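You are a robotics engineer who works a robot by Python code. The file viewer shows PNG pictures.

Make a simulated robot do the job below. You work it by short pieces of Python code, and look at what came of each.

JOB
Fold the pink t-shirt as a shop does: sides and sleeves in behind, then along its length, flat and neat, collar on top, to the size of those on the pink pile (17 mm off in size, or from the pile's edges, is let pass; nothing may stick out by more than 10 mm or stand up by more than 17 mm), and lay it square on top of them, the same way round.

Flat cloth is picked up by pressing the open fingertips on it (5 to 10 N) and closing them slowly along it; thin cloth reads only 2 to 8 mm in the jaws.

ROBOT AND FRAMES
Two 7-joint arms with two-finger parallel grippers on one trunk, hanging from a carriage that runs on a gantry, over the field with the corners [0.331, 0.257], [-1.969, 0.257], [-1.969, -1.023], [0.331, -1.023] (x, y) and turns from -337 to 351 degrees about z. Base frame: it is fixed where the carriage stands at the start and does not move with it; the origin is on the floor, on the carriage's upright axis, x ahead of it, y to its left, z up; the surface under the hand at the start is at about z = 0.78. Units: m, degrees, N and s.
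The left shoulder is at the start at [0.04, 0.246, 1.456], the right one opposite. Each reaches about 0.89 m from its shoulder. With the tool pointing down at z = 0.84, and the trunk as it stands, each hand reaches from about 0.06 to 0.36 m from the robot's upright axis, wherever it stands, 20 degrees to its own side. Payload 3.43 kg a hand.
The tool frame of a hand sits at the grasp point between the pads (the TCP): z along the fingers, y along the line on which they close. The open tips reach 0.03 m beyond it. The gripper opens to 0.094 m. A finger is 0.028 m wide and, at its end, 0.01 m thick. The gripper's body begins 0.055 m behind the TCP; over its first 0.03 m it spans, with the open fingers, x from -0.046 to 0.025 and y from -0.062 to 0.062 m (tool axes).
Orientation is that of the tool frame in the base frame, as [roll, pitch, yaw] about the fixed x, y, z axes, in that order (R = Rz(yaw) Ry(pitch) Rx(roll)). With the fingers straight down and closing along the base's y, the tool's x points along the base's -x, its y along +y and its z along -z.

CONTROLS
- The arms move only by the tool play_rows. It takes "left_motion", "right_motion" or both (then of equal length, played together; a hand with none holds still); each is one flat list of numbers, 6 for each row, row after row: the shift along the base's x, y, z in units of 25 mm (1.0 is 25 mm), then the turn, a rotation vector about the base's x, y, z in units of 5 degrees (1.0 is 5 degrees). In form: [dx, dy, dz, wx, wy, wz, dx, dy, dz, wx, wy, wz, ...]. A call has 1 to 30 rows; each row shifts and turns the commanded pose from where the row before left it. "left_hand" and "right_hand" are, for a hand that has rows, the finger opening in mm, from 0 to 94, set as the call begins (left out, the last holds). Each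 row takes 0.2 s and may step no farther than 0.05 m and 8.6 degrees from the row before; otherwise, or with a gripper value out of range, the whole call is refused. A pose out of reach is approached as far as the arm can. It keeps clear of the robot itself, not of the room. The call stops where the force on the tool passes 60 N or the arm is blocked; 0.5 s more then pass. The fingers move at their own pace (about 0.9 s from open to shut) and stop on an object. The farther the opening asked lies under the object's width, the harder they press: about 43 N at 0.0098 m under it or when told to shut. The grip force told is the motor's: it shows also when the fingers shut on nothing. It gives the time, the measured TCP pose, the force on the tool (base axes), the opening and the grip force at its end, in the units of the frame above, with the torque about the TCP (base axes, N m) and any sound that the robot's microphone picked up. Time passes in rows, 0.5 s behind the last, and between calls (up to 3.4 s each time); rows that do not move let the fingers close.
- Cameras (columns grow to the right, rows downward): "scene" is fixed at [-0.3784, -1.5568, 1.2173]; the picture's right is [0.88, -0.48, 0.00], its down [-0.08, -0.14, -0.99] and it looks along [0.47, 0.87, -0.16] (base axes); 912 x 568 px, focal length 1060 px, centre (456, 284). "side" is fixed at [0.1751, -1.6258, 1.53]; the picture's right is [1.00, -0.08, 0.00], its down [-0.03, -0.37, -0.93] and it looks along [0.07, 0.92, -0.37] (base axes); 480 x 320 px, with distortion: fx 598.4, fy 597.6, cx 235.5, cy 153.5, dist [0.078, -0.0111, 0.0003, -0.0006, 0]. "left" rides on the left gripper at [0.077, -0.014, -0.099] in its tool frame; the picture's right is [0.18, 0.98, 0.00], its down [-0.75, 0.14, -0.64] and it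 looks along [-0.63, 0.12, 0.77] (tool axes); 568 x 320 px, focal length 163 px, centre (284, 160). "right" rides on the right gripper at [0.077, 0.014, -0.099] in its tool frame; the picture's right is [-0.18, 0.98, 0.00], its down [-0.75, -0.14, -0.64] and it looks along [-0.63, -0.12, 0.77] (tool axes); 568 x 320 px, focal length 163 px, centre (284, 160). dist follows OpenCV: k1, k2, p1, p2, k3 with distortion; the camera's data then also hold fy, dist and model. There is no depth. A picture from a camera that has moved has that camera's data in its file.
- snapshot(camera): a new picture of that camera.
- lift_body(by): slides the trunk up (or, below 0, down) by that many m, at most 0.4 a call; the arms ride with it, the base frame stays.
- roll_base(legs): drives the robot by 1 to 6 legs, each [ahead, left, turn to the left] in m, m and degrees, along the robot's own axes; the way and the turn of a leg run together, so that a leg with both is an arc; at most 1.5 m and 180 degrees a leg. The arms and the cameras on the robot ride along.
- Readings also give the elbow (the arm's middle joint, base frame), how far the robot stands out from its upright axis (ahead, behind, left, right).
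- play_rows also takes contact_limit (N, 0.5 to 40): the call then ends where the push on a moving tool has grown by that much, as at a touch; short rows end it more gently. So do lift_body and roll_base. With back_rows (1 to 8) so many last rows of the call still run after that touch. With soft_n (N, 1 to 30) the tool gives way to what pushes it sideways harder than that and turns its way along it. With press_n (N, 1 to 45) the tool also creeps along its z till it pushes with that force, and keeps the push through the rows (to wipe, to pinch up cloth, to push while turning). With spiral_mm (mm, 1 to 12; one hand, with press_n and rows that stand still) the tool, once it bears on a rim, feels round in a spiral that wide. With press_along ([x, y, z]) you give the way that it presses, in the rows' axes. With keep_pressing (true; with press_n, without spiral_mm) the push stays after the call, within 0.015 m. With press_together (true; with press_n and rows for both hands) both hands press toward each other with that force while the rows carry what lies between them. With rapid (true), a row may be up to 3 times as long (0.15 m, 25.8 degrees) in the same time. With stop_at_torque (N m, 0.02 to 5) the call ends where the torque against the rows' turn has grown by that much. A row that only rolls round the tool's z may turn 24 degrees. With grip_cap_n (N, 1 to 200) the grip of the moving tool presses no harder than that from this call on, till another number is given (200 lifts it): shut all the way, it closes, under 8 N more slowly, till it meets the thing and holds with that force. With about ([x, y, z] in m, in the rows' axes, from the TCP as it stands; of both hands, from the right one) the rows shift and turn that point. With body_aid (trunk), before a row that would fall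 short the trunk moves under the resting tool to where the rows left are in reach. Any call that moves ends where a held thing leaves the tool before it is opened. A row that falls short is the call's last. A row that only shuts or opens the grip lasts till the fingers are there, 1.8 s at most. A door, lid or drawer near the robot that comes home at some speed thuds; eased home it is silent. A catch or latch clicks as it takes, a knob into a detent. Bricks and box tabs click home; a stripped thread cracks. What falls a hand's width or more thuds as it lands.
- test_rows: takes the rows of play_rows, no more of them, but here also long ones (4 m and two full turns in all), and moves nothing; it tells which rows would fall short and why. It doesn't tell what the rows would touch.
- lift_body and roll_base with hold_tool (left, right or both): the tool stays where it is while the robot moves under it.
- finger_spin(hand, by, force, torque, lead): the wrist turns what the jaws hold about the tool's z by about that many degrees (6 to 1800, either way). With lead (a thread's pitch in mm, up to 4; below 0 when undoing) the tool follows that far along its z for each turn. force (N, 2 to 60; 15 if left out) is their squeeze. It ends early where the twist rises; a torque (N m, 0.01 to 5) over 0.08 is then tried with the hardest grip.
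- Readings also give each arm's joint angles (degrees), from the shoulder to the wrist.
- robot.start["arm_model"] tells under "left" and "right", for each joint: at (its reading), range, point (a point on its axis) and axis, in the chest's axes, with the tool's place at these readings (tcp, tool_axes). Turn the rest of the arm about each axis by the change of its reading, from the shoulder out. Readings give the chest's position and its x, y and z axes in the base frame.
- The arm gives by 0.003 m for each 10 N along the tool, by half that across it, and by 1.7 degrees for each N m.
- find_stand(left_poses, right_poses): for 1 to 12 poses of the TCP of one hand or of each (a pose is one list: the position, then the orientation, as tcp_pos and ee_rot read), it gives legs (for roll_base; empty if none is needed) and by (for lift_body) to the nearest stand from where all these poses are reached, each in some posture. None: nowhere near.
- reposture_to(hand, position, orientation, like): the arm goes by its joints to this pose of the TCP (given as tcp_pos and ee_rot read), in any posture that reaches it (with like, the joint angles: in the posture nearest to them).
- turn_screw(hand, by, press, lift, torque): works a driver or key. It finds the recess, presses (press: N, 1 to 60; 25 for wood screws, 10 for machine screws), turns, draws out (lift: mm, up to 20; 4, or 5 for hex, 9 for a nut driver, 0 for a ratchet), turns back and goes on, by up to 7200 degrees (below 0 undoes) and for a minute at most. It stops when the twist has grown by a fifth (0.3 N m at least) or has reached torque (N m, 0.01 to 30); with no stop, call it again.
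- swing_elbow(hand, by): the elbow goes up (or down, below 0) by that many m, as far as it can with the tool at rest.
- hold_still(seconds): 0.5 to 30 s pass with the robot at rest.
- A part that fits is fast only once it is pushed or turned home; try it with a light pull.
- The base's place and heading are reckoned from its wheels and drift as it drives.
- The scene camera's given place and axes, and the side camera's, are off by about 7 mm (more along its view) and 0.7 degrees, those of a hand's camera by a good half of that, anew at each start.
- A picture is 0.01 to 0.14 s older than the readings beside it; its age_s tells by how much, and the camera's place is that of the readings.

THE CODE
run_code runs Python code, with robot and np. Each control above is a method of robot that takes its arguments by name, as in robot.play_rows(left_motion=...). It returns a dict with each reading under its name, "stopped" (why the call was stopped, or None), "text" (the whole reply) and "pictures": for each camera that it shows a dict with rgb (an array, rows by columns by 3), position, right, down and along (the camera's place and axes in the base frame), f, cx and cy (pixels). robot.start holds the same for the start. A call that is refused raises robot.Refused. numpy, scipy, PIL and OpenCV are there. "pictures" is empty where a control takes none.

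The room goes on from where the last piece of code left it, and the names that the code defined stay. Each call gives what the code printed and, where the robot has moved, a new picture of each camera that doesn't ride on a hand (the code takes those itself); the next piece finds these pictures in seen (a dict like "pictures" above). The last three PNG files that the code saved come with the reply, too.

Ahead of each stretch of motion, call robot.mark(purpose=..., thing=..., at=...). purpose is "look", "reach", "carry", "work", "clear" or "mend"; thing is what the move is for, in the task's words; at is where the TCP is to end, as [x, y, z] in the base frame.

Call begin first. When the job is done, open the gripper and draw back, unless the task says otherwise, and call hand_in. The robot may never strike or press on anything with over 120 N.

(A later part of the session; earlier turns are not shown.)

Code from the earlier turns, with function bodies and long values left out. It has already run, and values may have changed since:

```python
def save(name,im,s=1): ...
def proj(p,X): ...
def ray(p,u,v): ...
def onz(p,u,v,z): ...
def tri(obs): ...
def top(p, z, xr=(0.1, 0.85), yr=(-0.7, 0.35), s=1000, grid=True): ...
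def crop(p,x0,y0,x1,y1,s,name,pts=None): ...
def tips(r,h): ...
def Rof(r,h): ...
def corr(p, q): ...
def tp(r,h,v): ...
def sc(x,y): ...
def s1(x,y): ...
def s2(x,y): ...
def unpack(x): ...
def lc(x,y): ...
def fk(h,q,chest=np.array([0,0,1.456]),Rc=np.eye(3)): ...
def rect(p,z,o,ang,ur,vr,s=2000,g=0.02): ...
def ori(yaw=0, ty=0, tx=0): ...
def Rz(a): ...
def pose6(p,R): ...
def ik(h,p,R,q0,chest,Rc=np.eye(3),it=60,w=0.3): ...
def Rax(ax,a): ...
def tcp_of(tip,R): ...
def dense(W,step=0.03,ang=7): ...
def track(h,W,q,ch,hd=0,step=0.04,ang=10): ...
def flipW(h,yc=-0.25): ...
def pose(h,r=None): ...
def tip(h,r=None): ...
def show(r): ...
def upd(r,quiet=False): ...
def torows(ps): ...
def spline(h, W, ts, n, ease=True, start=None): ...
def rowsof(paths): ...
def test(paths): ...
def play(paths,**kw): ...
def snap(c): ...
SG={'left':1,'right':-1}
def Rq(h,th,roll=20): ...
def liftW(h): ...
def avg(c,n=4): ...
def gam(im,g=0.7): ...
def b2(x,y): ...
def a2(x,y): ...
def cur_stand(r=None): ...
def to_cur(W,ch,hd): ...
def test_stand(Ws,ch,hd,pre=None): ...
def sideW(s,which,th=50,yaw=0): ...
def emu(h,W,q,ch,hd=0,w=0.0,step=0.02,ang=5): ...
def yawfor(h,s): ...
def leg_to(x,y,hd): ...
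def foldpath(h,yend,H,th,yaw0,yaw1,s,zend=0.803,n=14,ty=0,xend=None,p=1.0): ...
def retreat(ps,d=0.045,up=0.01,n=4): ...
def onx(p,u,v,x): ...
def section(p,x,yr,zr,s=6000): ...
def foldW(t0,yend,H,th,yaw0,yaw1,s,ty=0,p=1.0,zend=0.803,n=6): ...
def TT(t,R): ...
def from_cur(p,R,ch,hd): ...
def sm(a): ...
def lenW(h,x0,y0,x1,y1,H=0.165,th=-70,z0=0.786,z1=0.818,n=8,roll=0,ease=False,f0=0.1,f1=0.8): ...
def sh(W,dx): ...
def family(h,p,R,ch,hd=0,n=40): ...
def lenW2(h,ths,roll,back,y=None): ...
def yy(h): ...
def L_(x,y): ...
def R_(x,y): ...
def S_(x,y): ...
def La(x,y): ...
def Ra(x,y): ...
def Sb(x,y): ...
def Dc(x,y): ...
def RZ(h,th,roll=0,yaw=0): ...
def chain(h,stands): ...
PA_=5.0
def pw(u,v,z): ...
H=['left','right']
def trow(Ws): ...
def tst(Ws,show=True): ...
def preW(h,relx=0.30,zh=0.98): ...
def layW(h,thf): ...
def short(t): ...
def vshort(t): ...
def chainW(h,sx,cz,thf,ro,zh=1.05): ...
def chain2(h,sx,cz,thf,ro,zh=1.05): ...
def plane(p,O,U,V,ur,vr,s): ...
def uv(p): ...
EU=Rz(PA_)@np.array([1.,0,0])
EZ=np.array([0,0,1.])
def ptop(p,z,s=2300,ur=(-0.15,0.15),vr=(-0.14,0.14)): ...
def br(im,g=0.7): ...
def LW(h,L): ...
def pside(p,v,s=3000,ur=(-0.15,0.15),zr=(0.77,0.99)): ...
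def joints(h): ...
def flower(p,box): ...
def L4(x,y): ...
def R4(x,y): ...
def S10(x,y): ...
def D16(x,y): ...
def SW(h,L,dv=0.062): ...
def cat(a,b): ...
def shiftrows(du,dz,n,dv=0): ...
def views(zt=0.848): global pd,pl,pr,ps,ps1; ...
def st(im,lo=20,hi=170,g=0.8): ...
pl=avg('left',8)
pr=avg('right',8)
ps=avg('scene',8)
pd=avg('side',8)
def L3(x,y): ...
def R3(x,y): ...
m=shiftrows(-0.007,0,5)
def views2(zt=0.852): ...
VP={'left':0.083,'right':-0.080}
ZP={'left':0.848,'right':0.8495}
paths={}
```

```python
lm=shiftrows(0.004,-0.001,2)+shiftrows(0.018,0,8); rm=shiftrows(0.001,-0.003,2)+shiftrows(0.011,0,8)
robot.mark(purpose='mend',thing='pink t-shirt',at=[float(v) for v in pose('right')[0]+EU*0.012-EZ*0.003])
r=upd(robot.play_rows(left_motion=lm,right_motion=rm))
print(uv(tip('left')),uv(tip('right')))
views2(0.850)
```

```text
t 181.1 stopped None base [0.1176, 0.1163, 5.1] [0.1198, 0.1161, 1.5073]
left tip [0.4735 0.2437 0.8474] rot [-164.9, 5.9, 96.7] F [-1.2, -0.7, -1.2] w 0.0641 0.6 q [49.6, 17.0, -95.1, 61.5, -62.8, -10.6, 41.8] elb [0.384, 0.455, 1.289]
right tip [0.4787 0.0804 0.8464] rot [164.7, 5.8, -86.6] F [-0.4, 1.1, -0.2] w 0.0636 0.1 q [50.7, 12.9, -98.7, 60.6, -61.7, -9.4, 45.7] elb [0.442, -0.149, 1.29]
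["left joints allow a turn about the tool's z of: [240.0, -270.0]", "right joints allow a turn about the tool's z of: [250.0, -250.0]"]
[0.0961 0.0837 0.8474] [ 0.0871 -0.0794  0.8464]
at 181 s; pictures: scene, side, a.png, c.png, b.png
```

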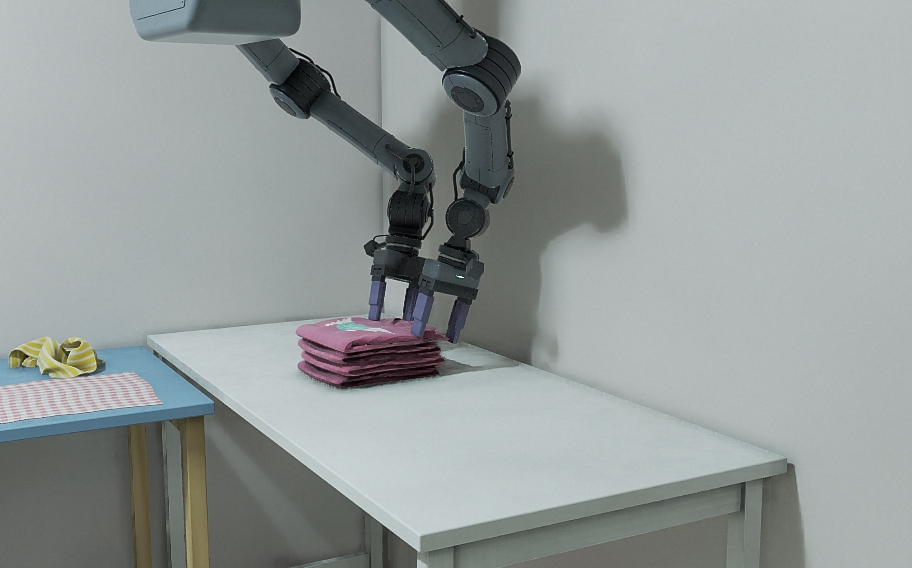

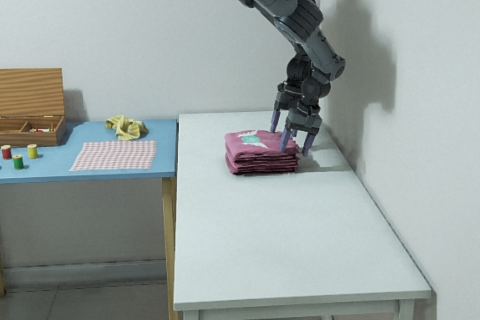

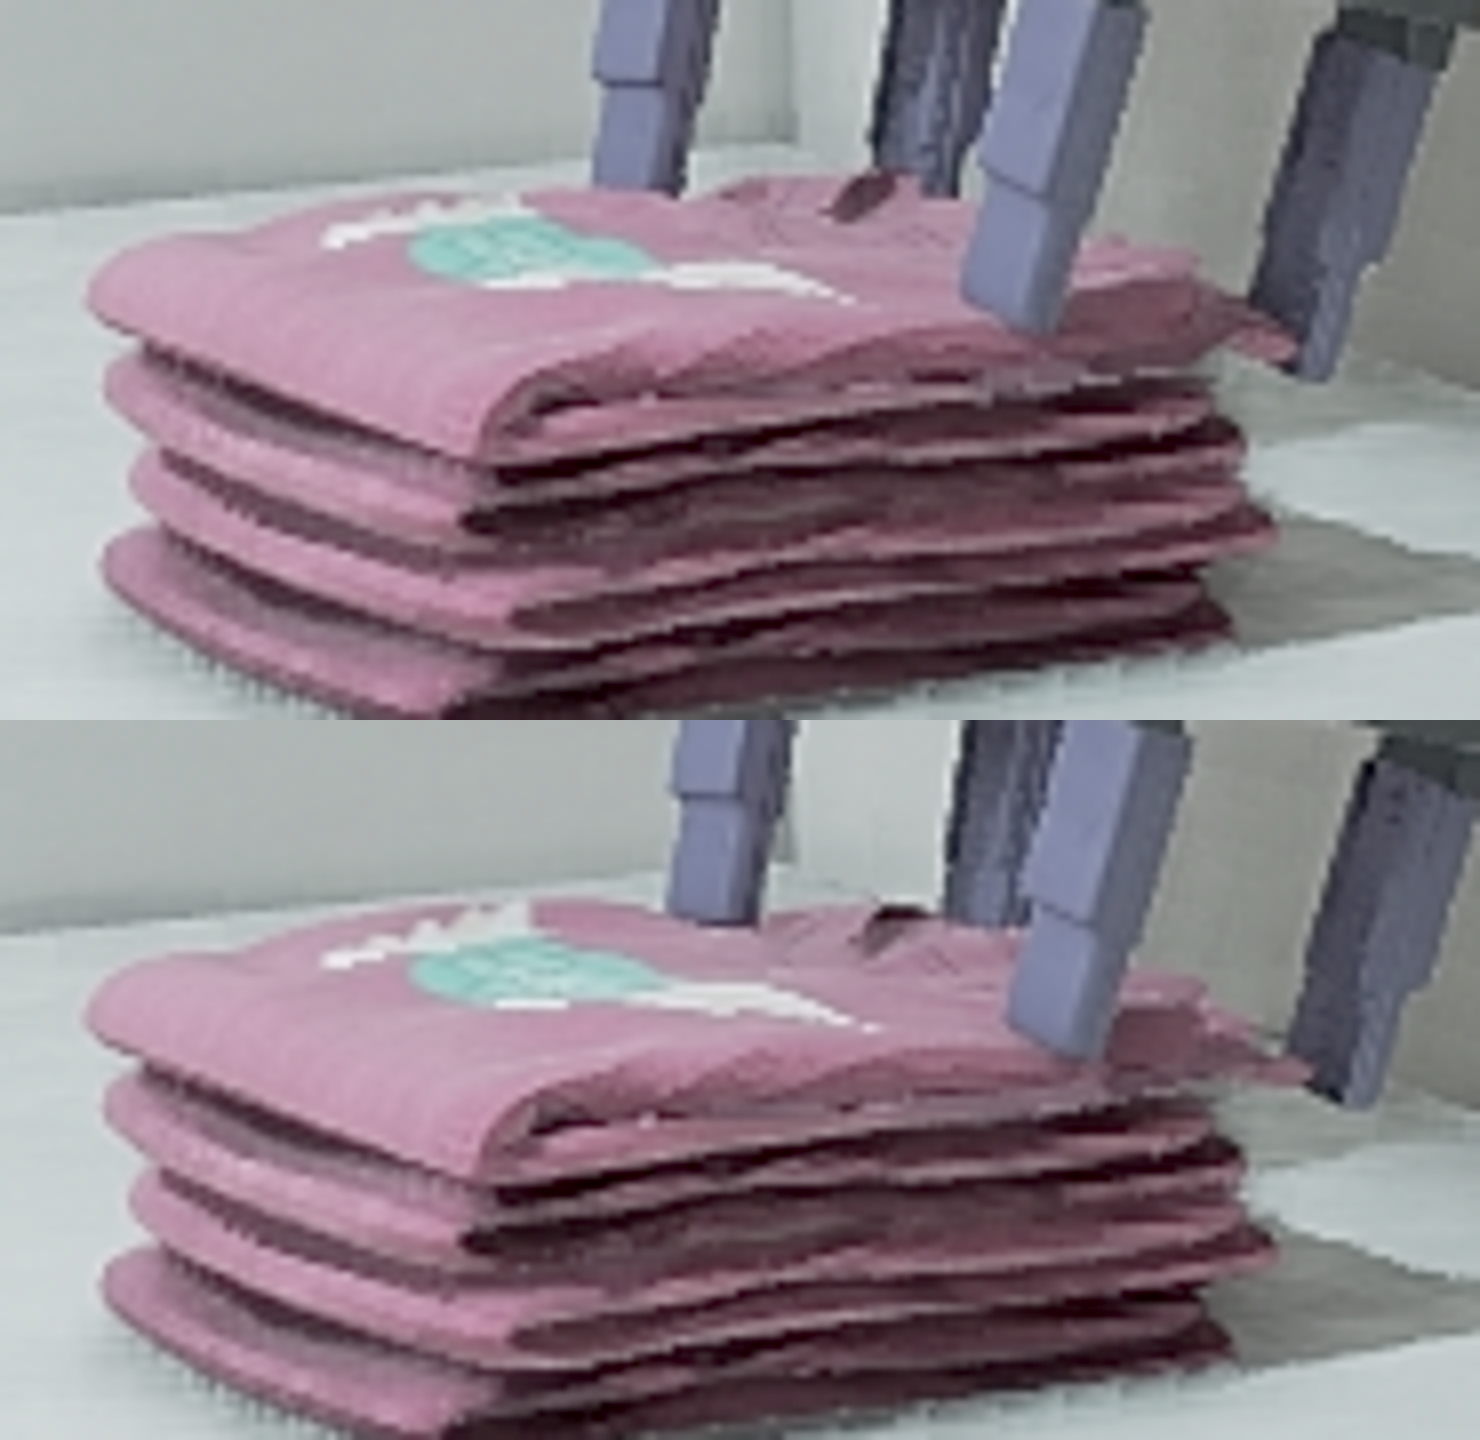

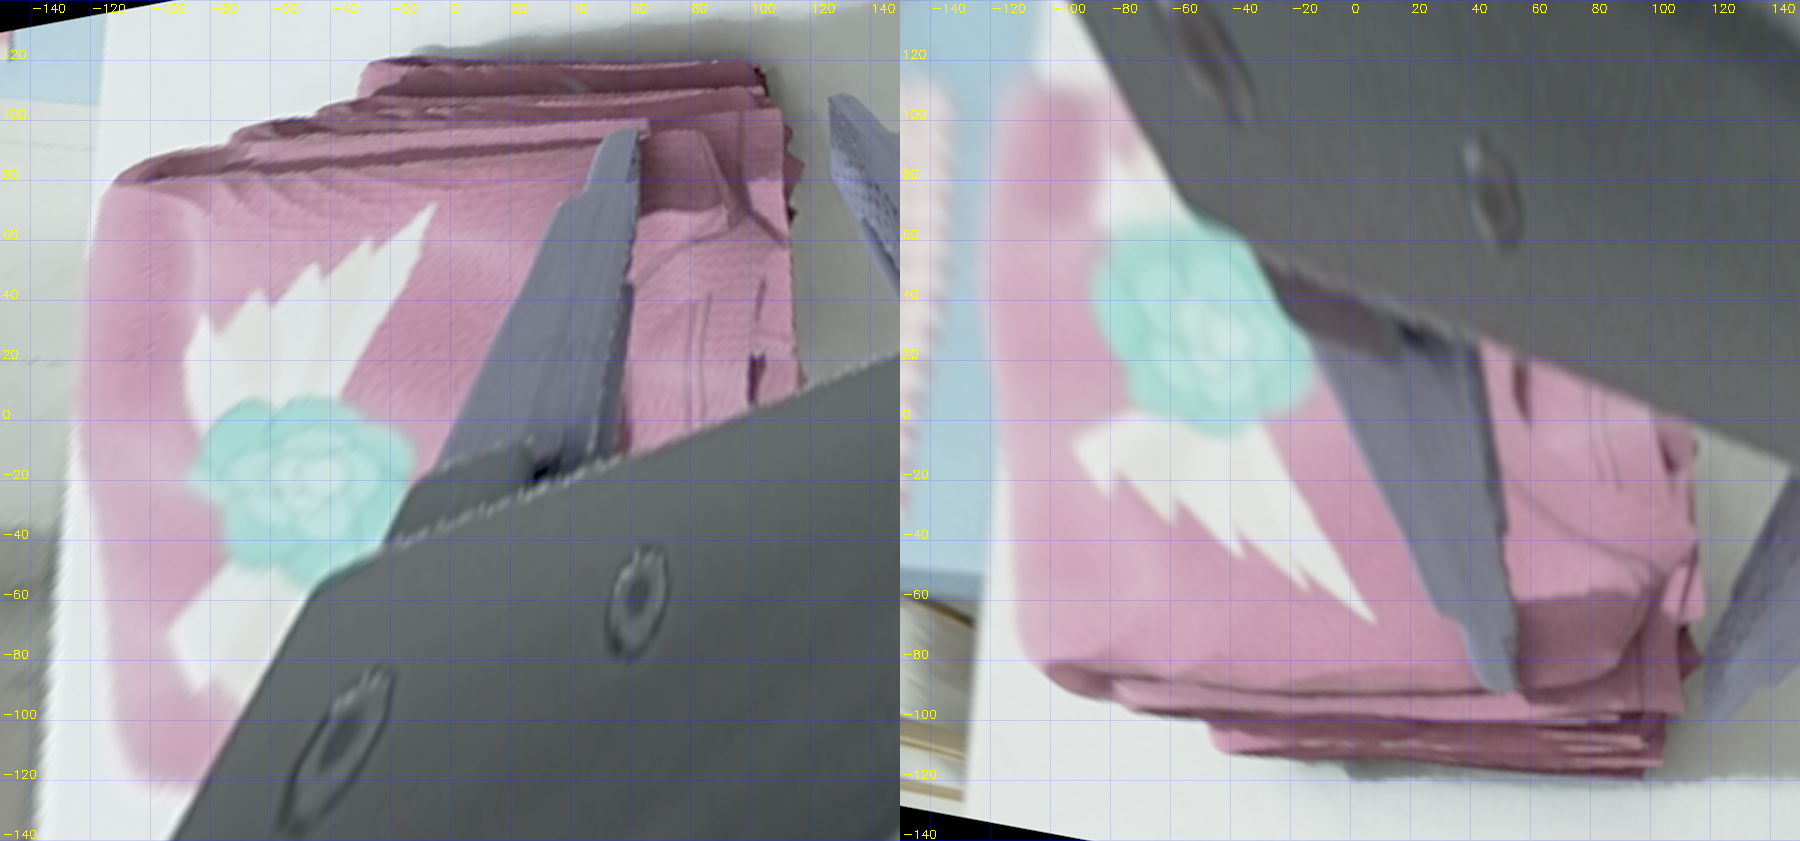

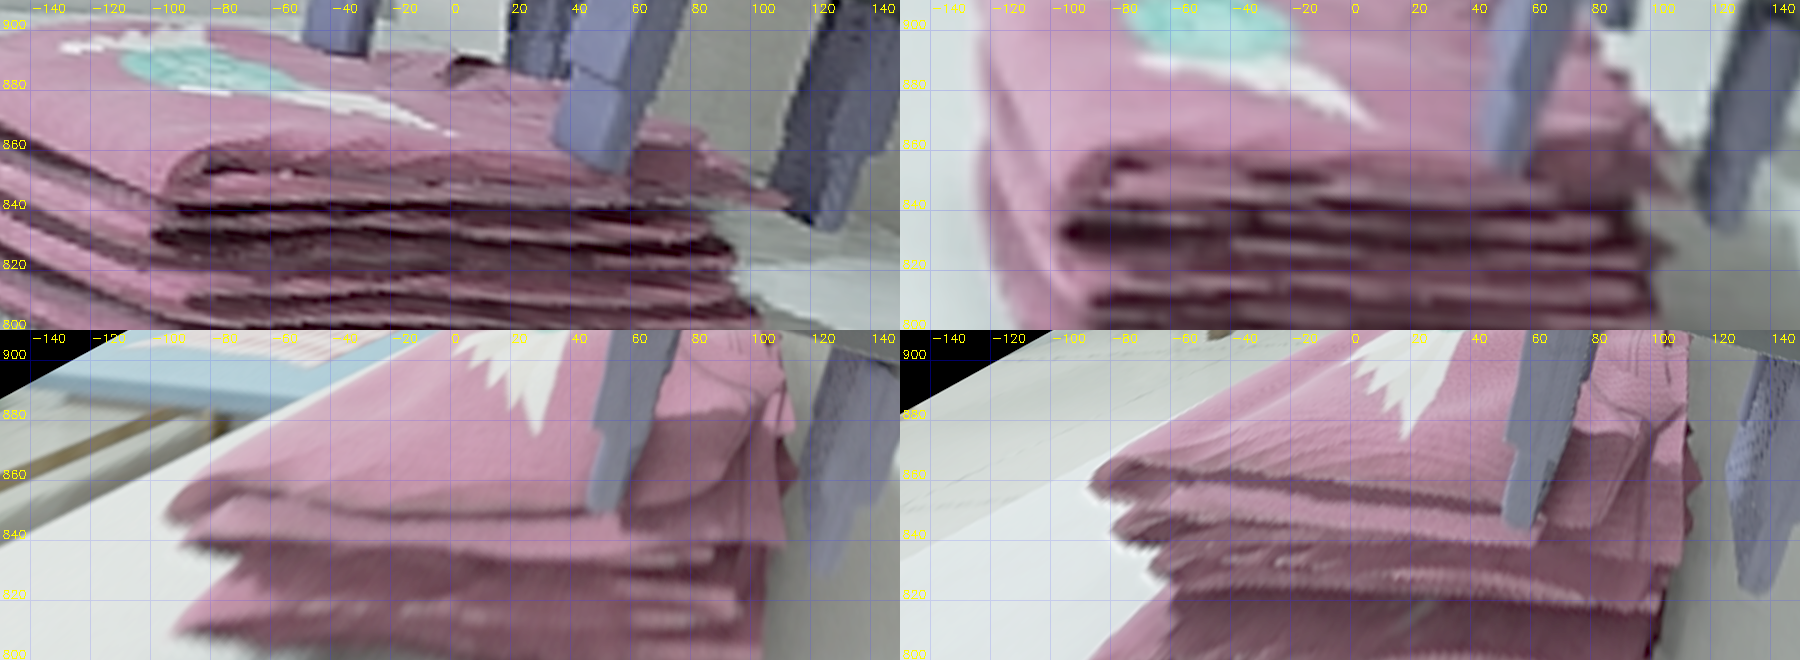

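```python
lm=shiftrows(0,-0.0055,2)+shiftrows(0.013,0,7); rm=shiftrows(0,-0.0045,2)+shiftrows(0.010,0,7)
robot.mark(purpose='work',thing='pink t-shirt',at=[float(v) for v in pose('right')[0]+EU*0.010-EZ*0.0045])
r=upd(robot.play_rows(left_motion=lm,right_motion=rm))
print(uv(tip('left')),uv(tip('right')))
views2(0.850)
```

```text
t 183.3 stopped None base [0.1176, 0.1163, 5.1] [0.1197, 0.1161, 1.5073]
left tip [0.4862 0.2449 0.842 ] rot [-164.6, 6.0, 96.7] F [-2.7, -0.5, 3.3] w 0.0643 1.1 q [50.0, 14.5, -95.3, 55.9, -62.8, -8.4, 39.2] elb [0.389, 0.441, 1.289]
right tip [0.4887 0.0808 0.8425] rot [164.6, 5.8, -86.6] F [-1.6, -1.1, 1.4] w 0.0636 0.8 q [51.0, 11.3, -98.9, 56.7, -61.6, -7.8, 43.8] elb [0.442, -0.14, 1.29]
["left joints allow a turn about the tool's z of: [240.0, -260.0]", "right joints allow a turn about the tool's z of: [250.0, -250.0]"]
[0.1089 0.0837 0.842 ] [ 0.0971 -0.0799  0.8425]
at 183 s; pictures: scene, side, a.png, c.png, b.png
```

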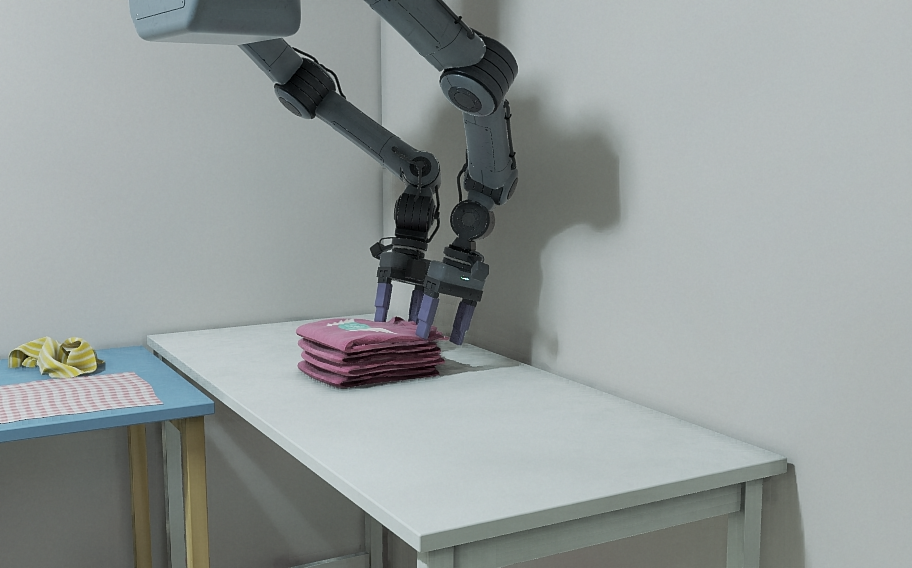

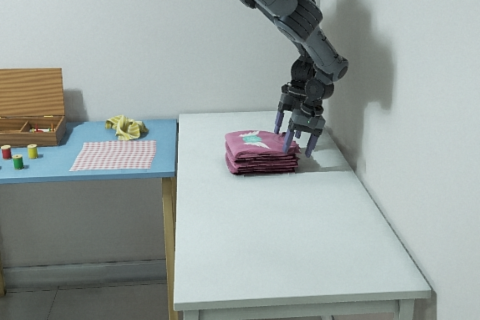

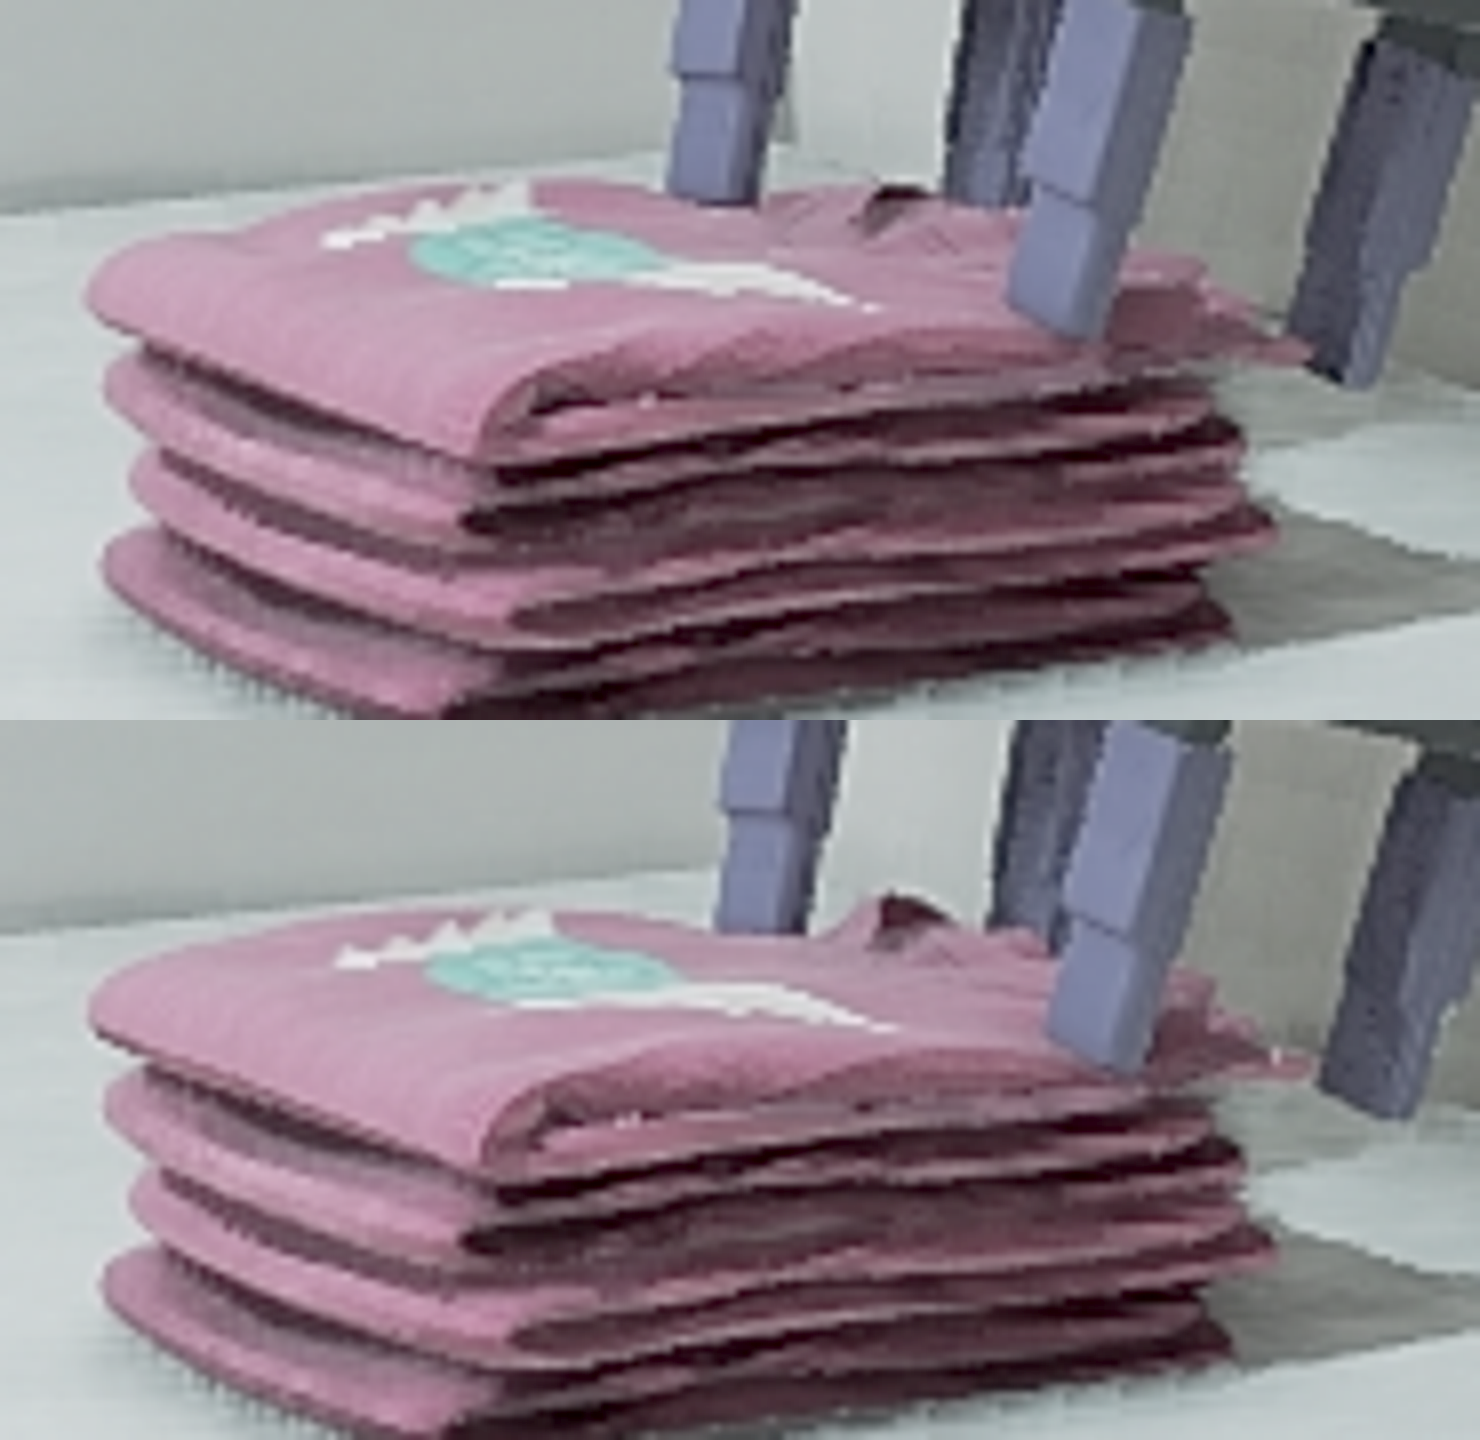

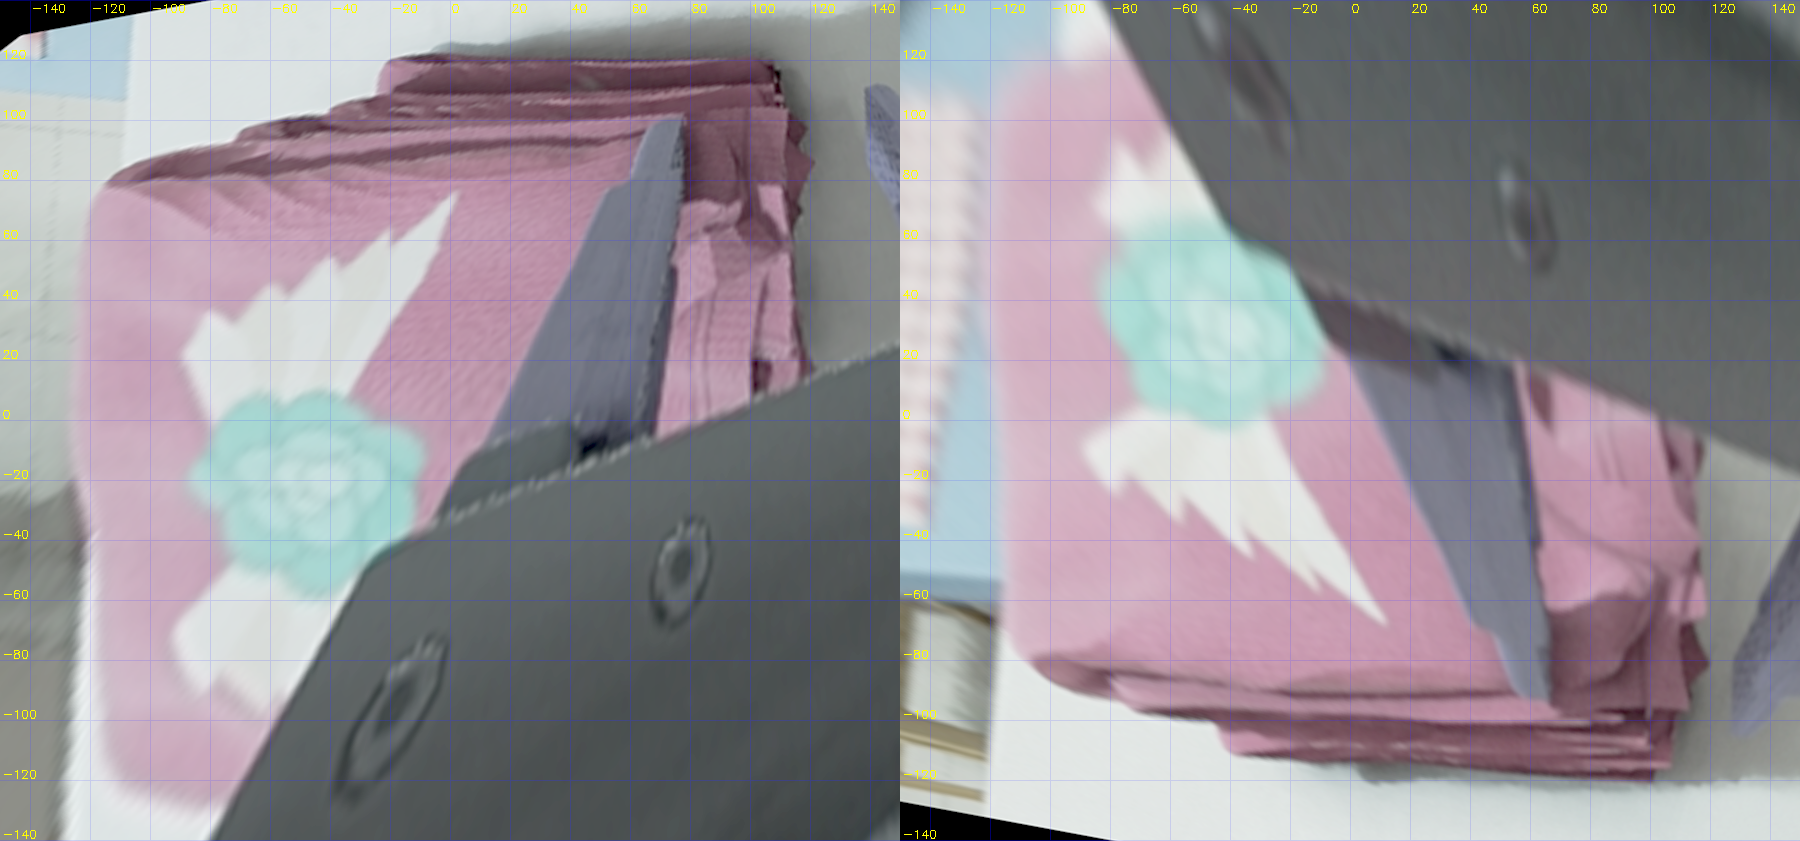

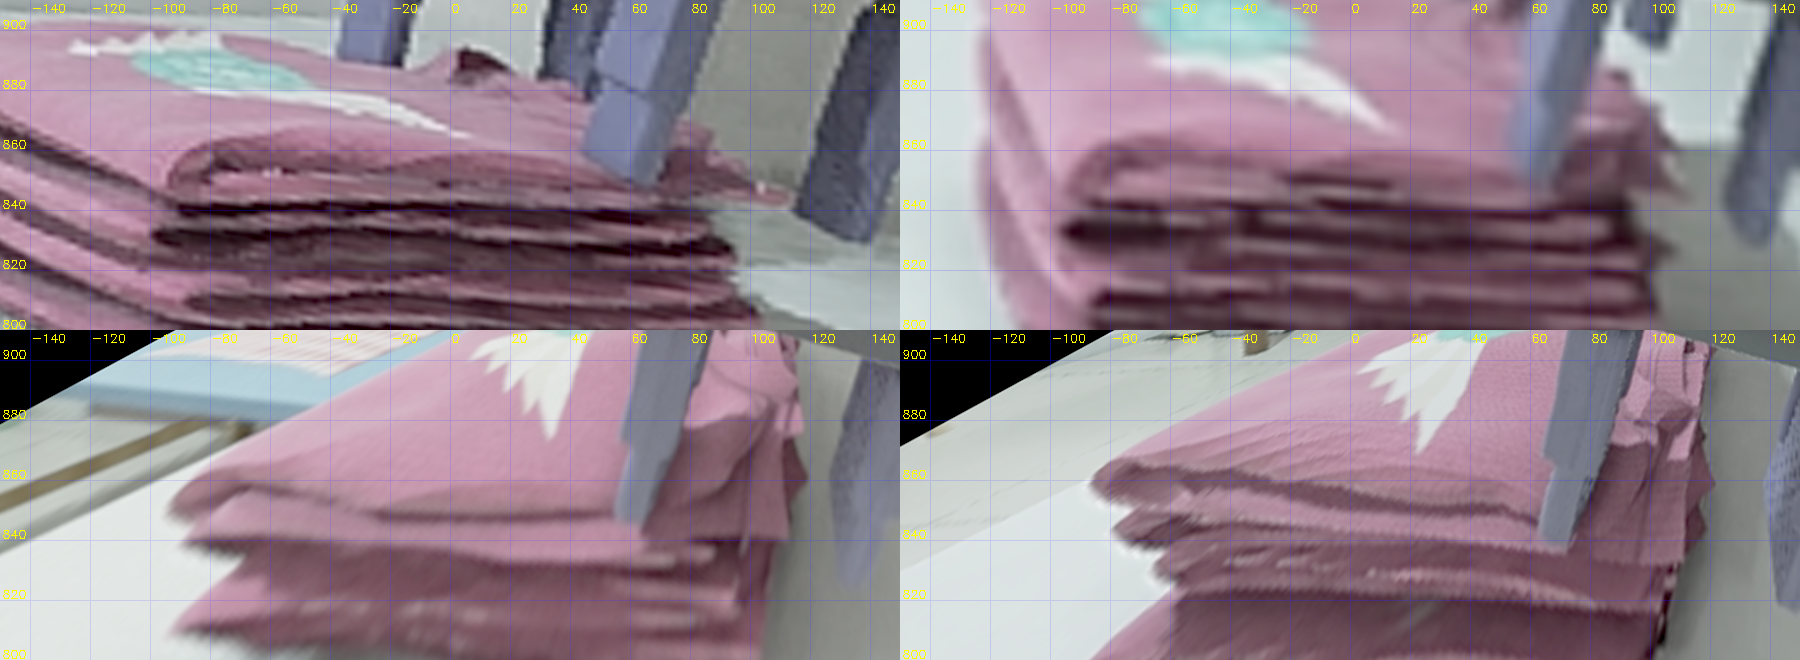

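```python
tl,tr=tip('left'),tip('right'); Rl,Rr=pose('left')[1],pose('right')[1]
paths={'left':spline('left',[(tl+EZ*0.030,Rl),(pw(0.085,0.125,0.915),RZ('left',10,8,PA_)),(pw(0.06,0.16,0.94),RZ('left',5,10,PA_))],[0.3,0.68,1],15),
       'right':spline('right',[(tr+EZ*0.030,Rr),(pw(0.068,-0.035,0.892),RZ('right',15,4,PA_)),(pw(0.044,0.003,0.882),RZ('right',15,2,PA_)),(pw(0.0425,0.005,0.8645),RZ('right',15,2,PA_))],[0.3,0.55,0.78,1],15)}
if test(paths):
    robot.mark(purpose='reach',thing='pink t-shirt',at=[float(v) for v in paths['right'][-1][0]])
    r=play(paths)
    print(uv(tip('left')),uv(tip('right')))
    views2(0.852)
```

```text
every row is in reach
t 186.9 stopped None base [0.1176, 0.1163, 5.1] [0.1197, 0.1162, 1.5079]
left tip [0.4316 0.3167 0.9393] rot [-175.3, 9.7, 95.8] F [-0.2, -1.9, -0.8] w 0.0641 0.1 q [51.0, 45.2, -92.5, 102.7, -58.9, -22.7, 48.6] elb [0.322, 0.599, 1.343]
right tip [0.4264 0.1605 0.864 ] rot [165.4, 2.0, -85.6] F [-1.1, 0.1, 1.1] w 0.0636 0.0 q [49.2, 2.3, -98.5, 61.3, -67.0, -17.3, 56.9] elb [0.432, -0.087, 1.282]
["left joints allow a turn about the tool's z of: [240.0, -130.0]", "right joints allow a turn about the tool's z of: [220.0, -260.0]"]
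[0.0607 0.1601 0.9393] [0.042  0.0049 0.864 ]
at 187 s; pictures: scene, side, a.png, c.png, b.png
```

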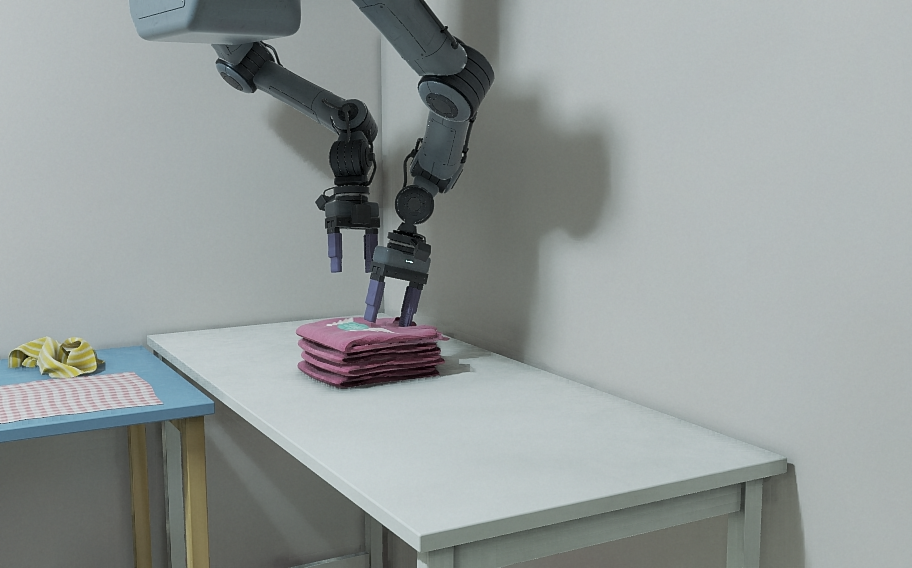

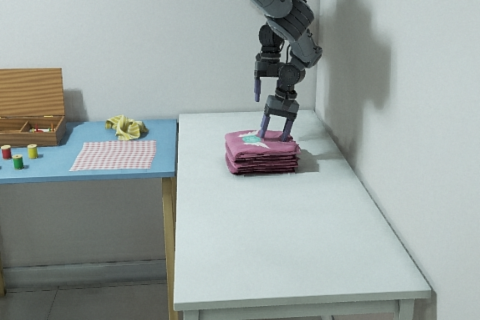

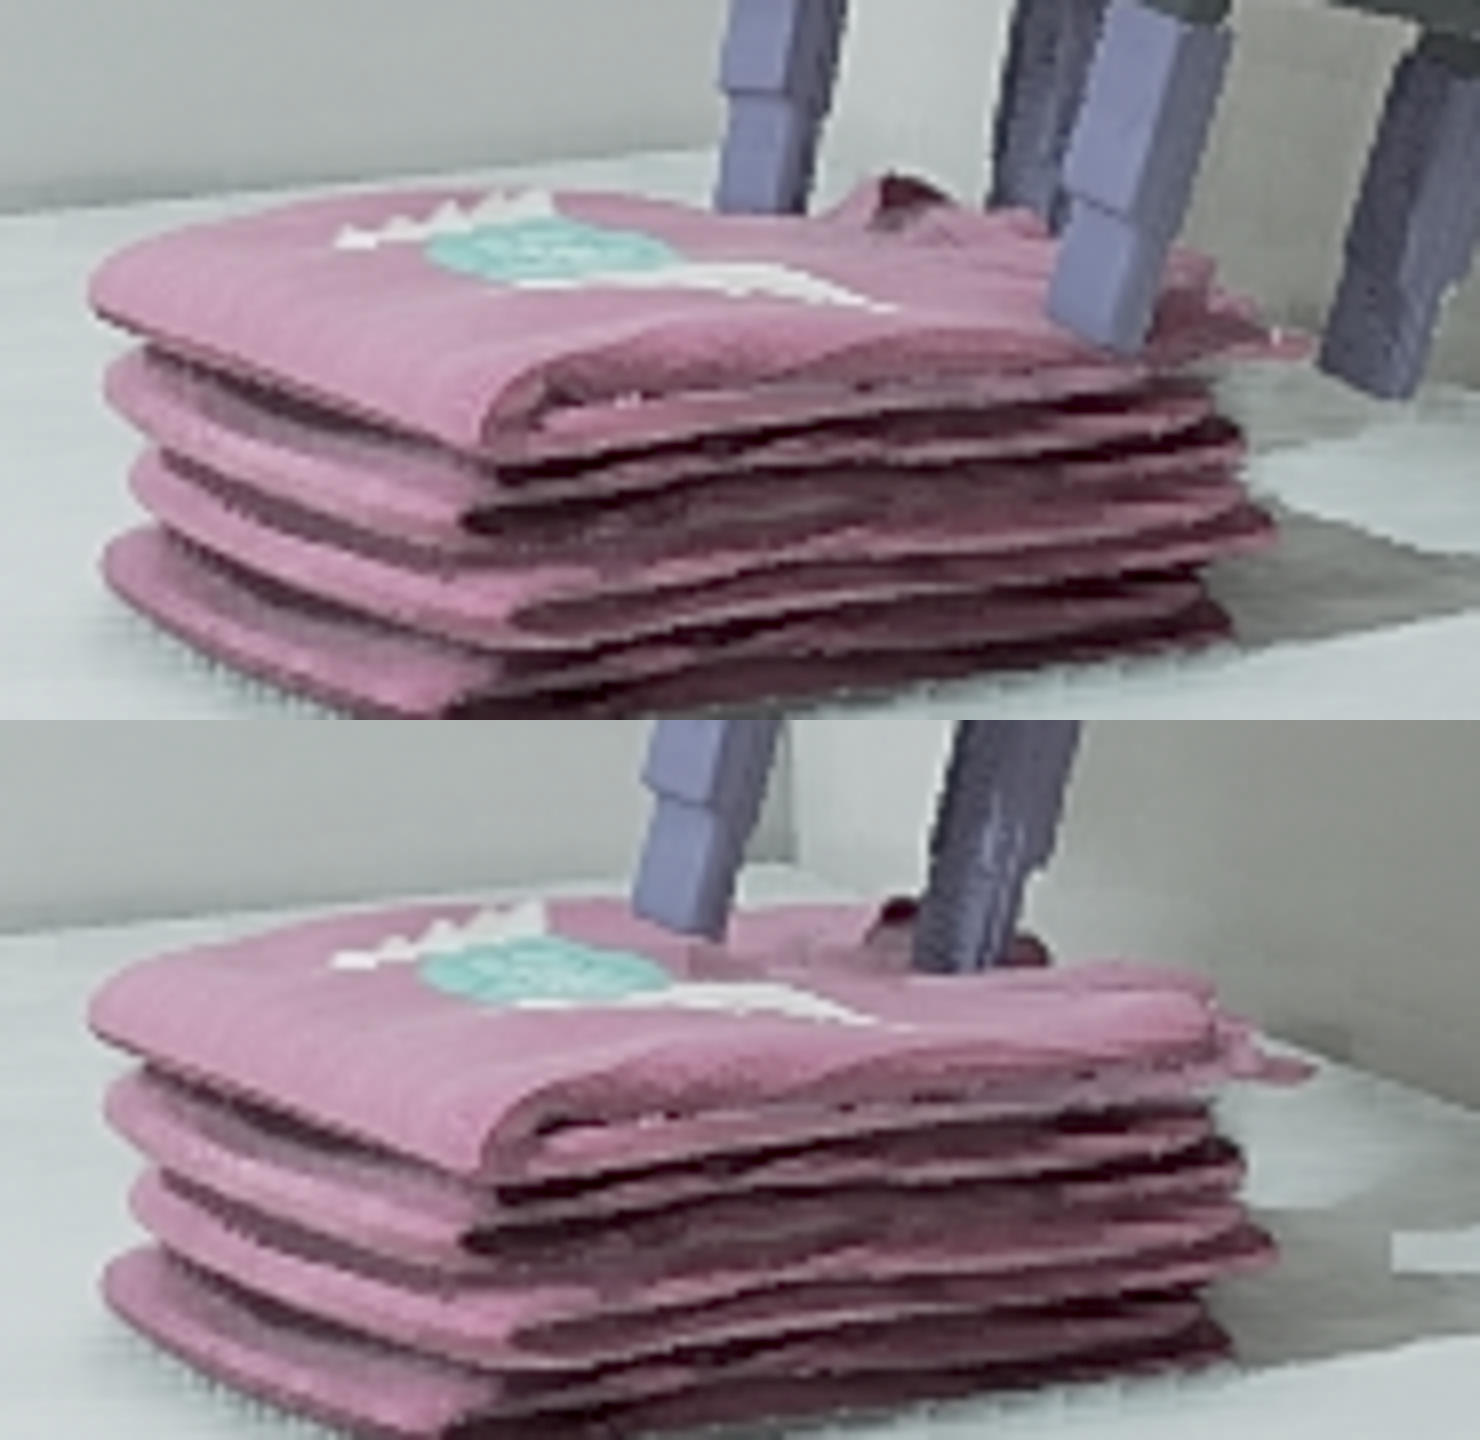

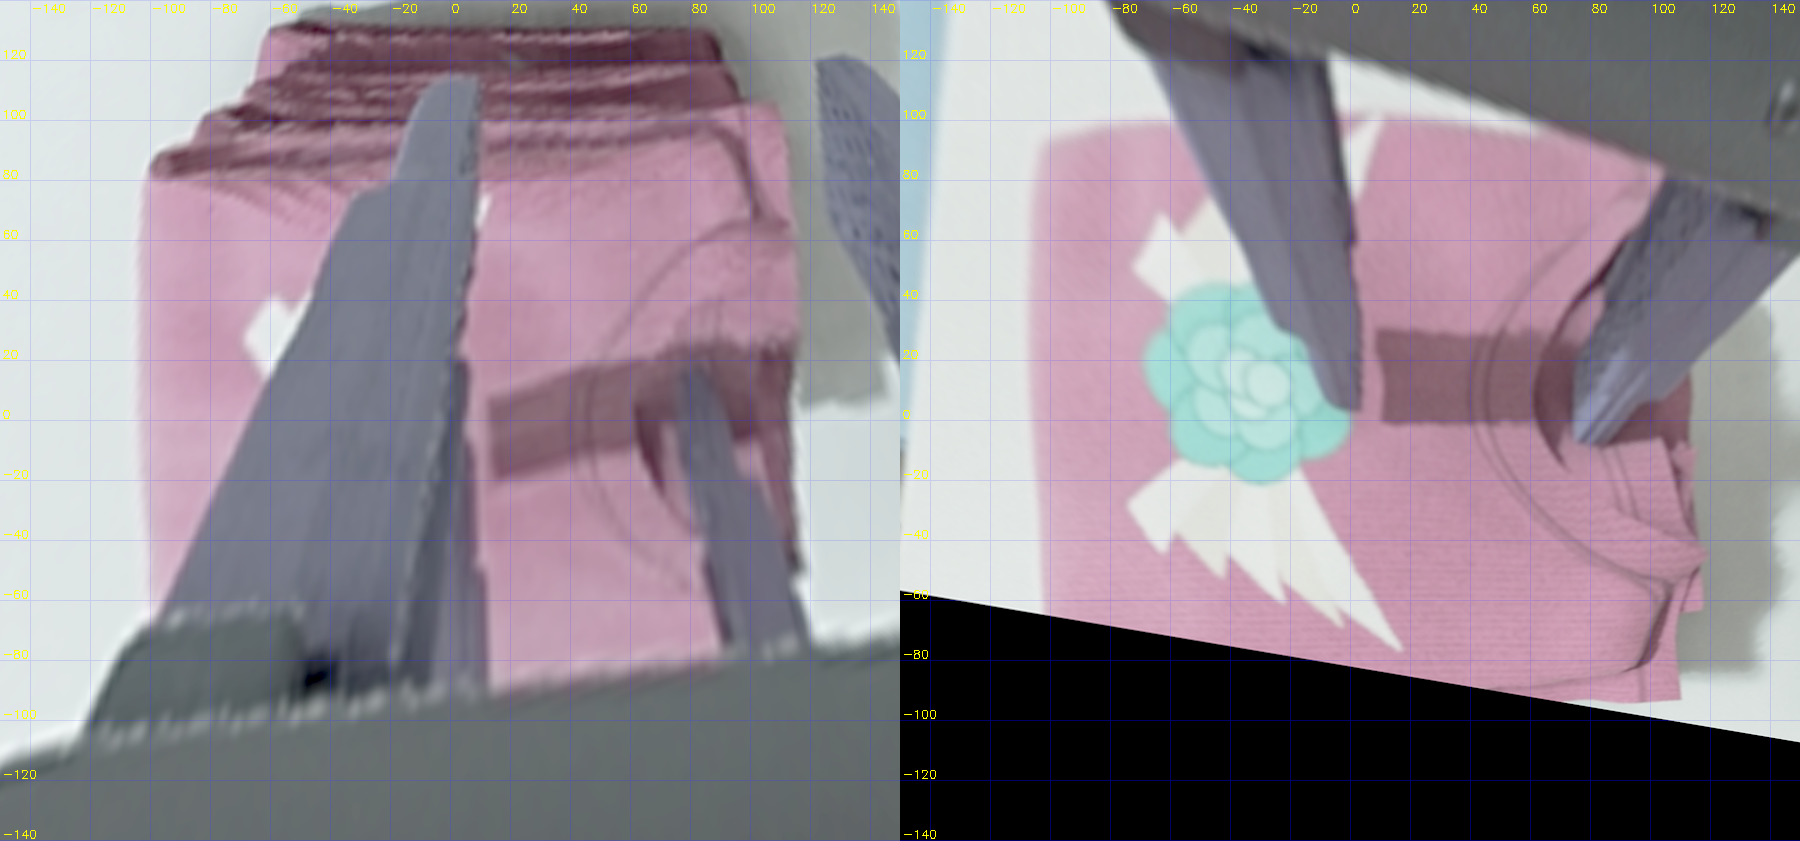

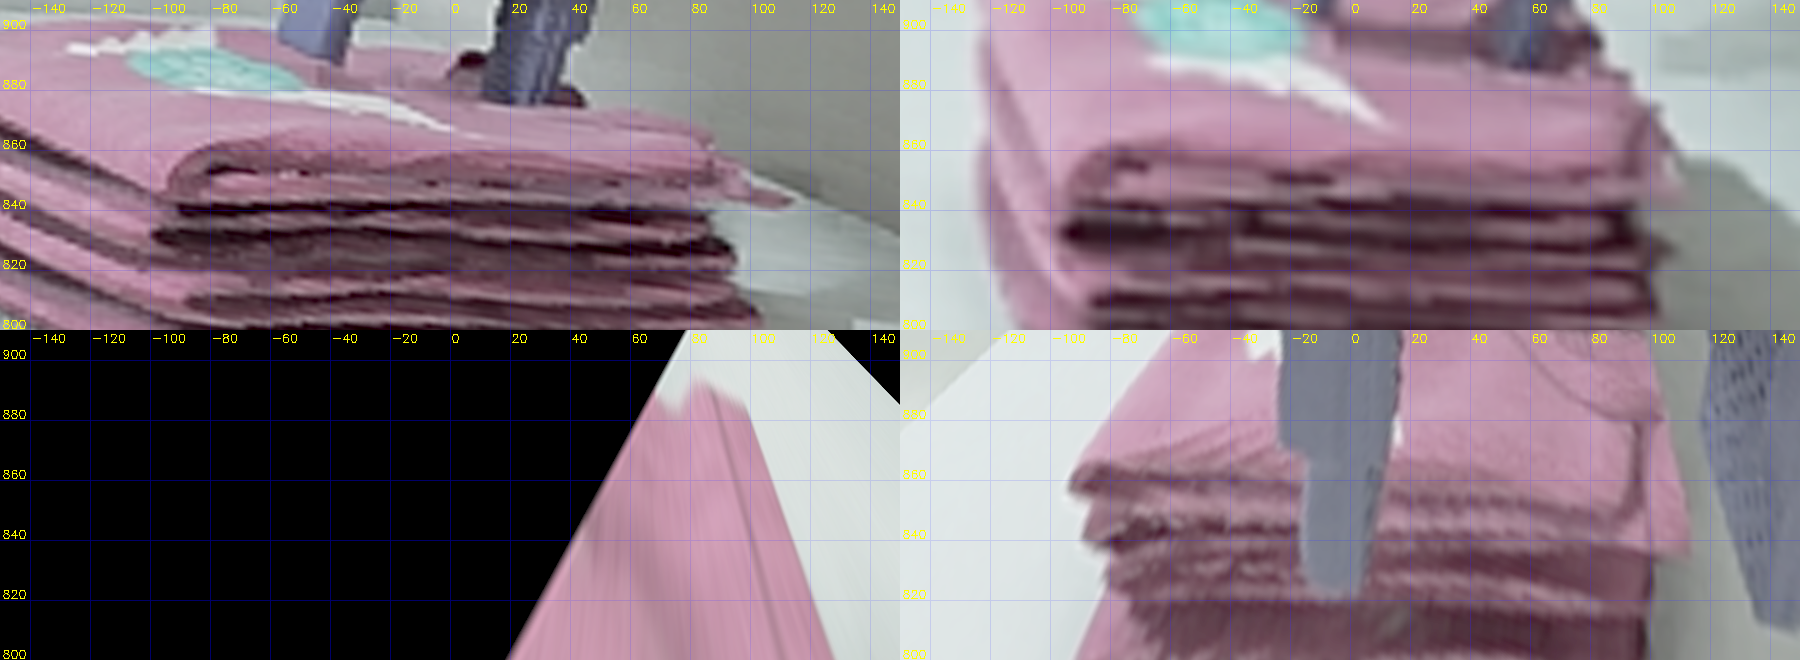

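```python
rm=[0.0]*30+shiftrows(0.011,0,7)
robot.mark(purpose='work',thing='pink t-shirt',at=[float(v) for v in pose('right')[0]+EU*0.011-EZ*0.006])
r=upd(robot.play_rows(right_motion=rm,press_n=4,press_along=[0,0,-1]))
print(uv(tip('left')),uv(tip('right')))
views2(0.852)
```

```text
t 189.6 stopped None base [0.1175, 0.1163, 5.1] [0.1196, 0.1161, 1.5079]
left tip [0.4312 0.3165 0.9392] rot [-175.3, 9.7, 95.8] F [-0.1, -2.0, -0.9] w 0.0641 0.0 q [51.0, 45.1, -92.5, 102.7, -58.9, -22.7, 48.6] elb [0.322, 0.599, 1.343]
right tip [0.436  0.162  0.8569] rot [165.4, 2.1, -85.6] F [-4.0, -1.4, 4.6] w 0.0629 0.1 q [49.2, 0.8, -98.8, 57.1, -66.1, -15.8, 54.4] elb [0.431, -0.078, 1.283]
["right joints allow a turn about the tool's z of: [210.0, -260.0]"]
[0.0603 0.1599 0.9392] [0.0517 0.0055 0.8569]
at 190 s; pictures: scene, side, a.png, c.png, b.png
```

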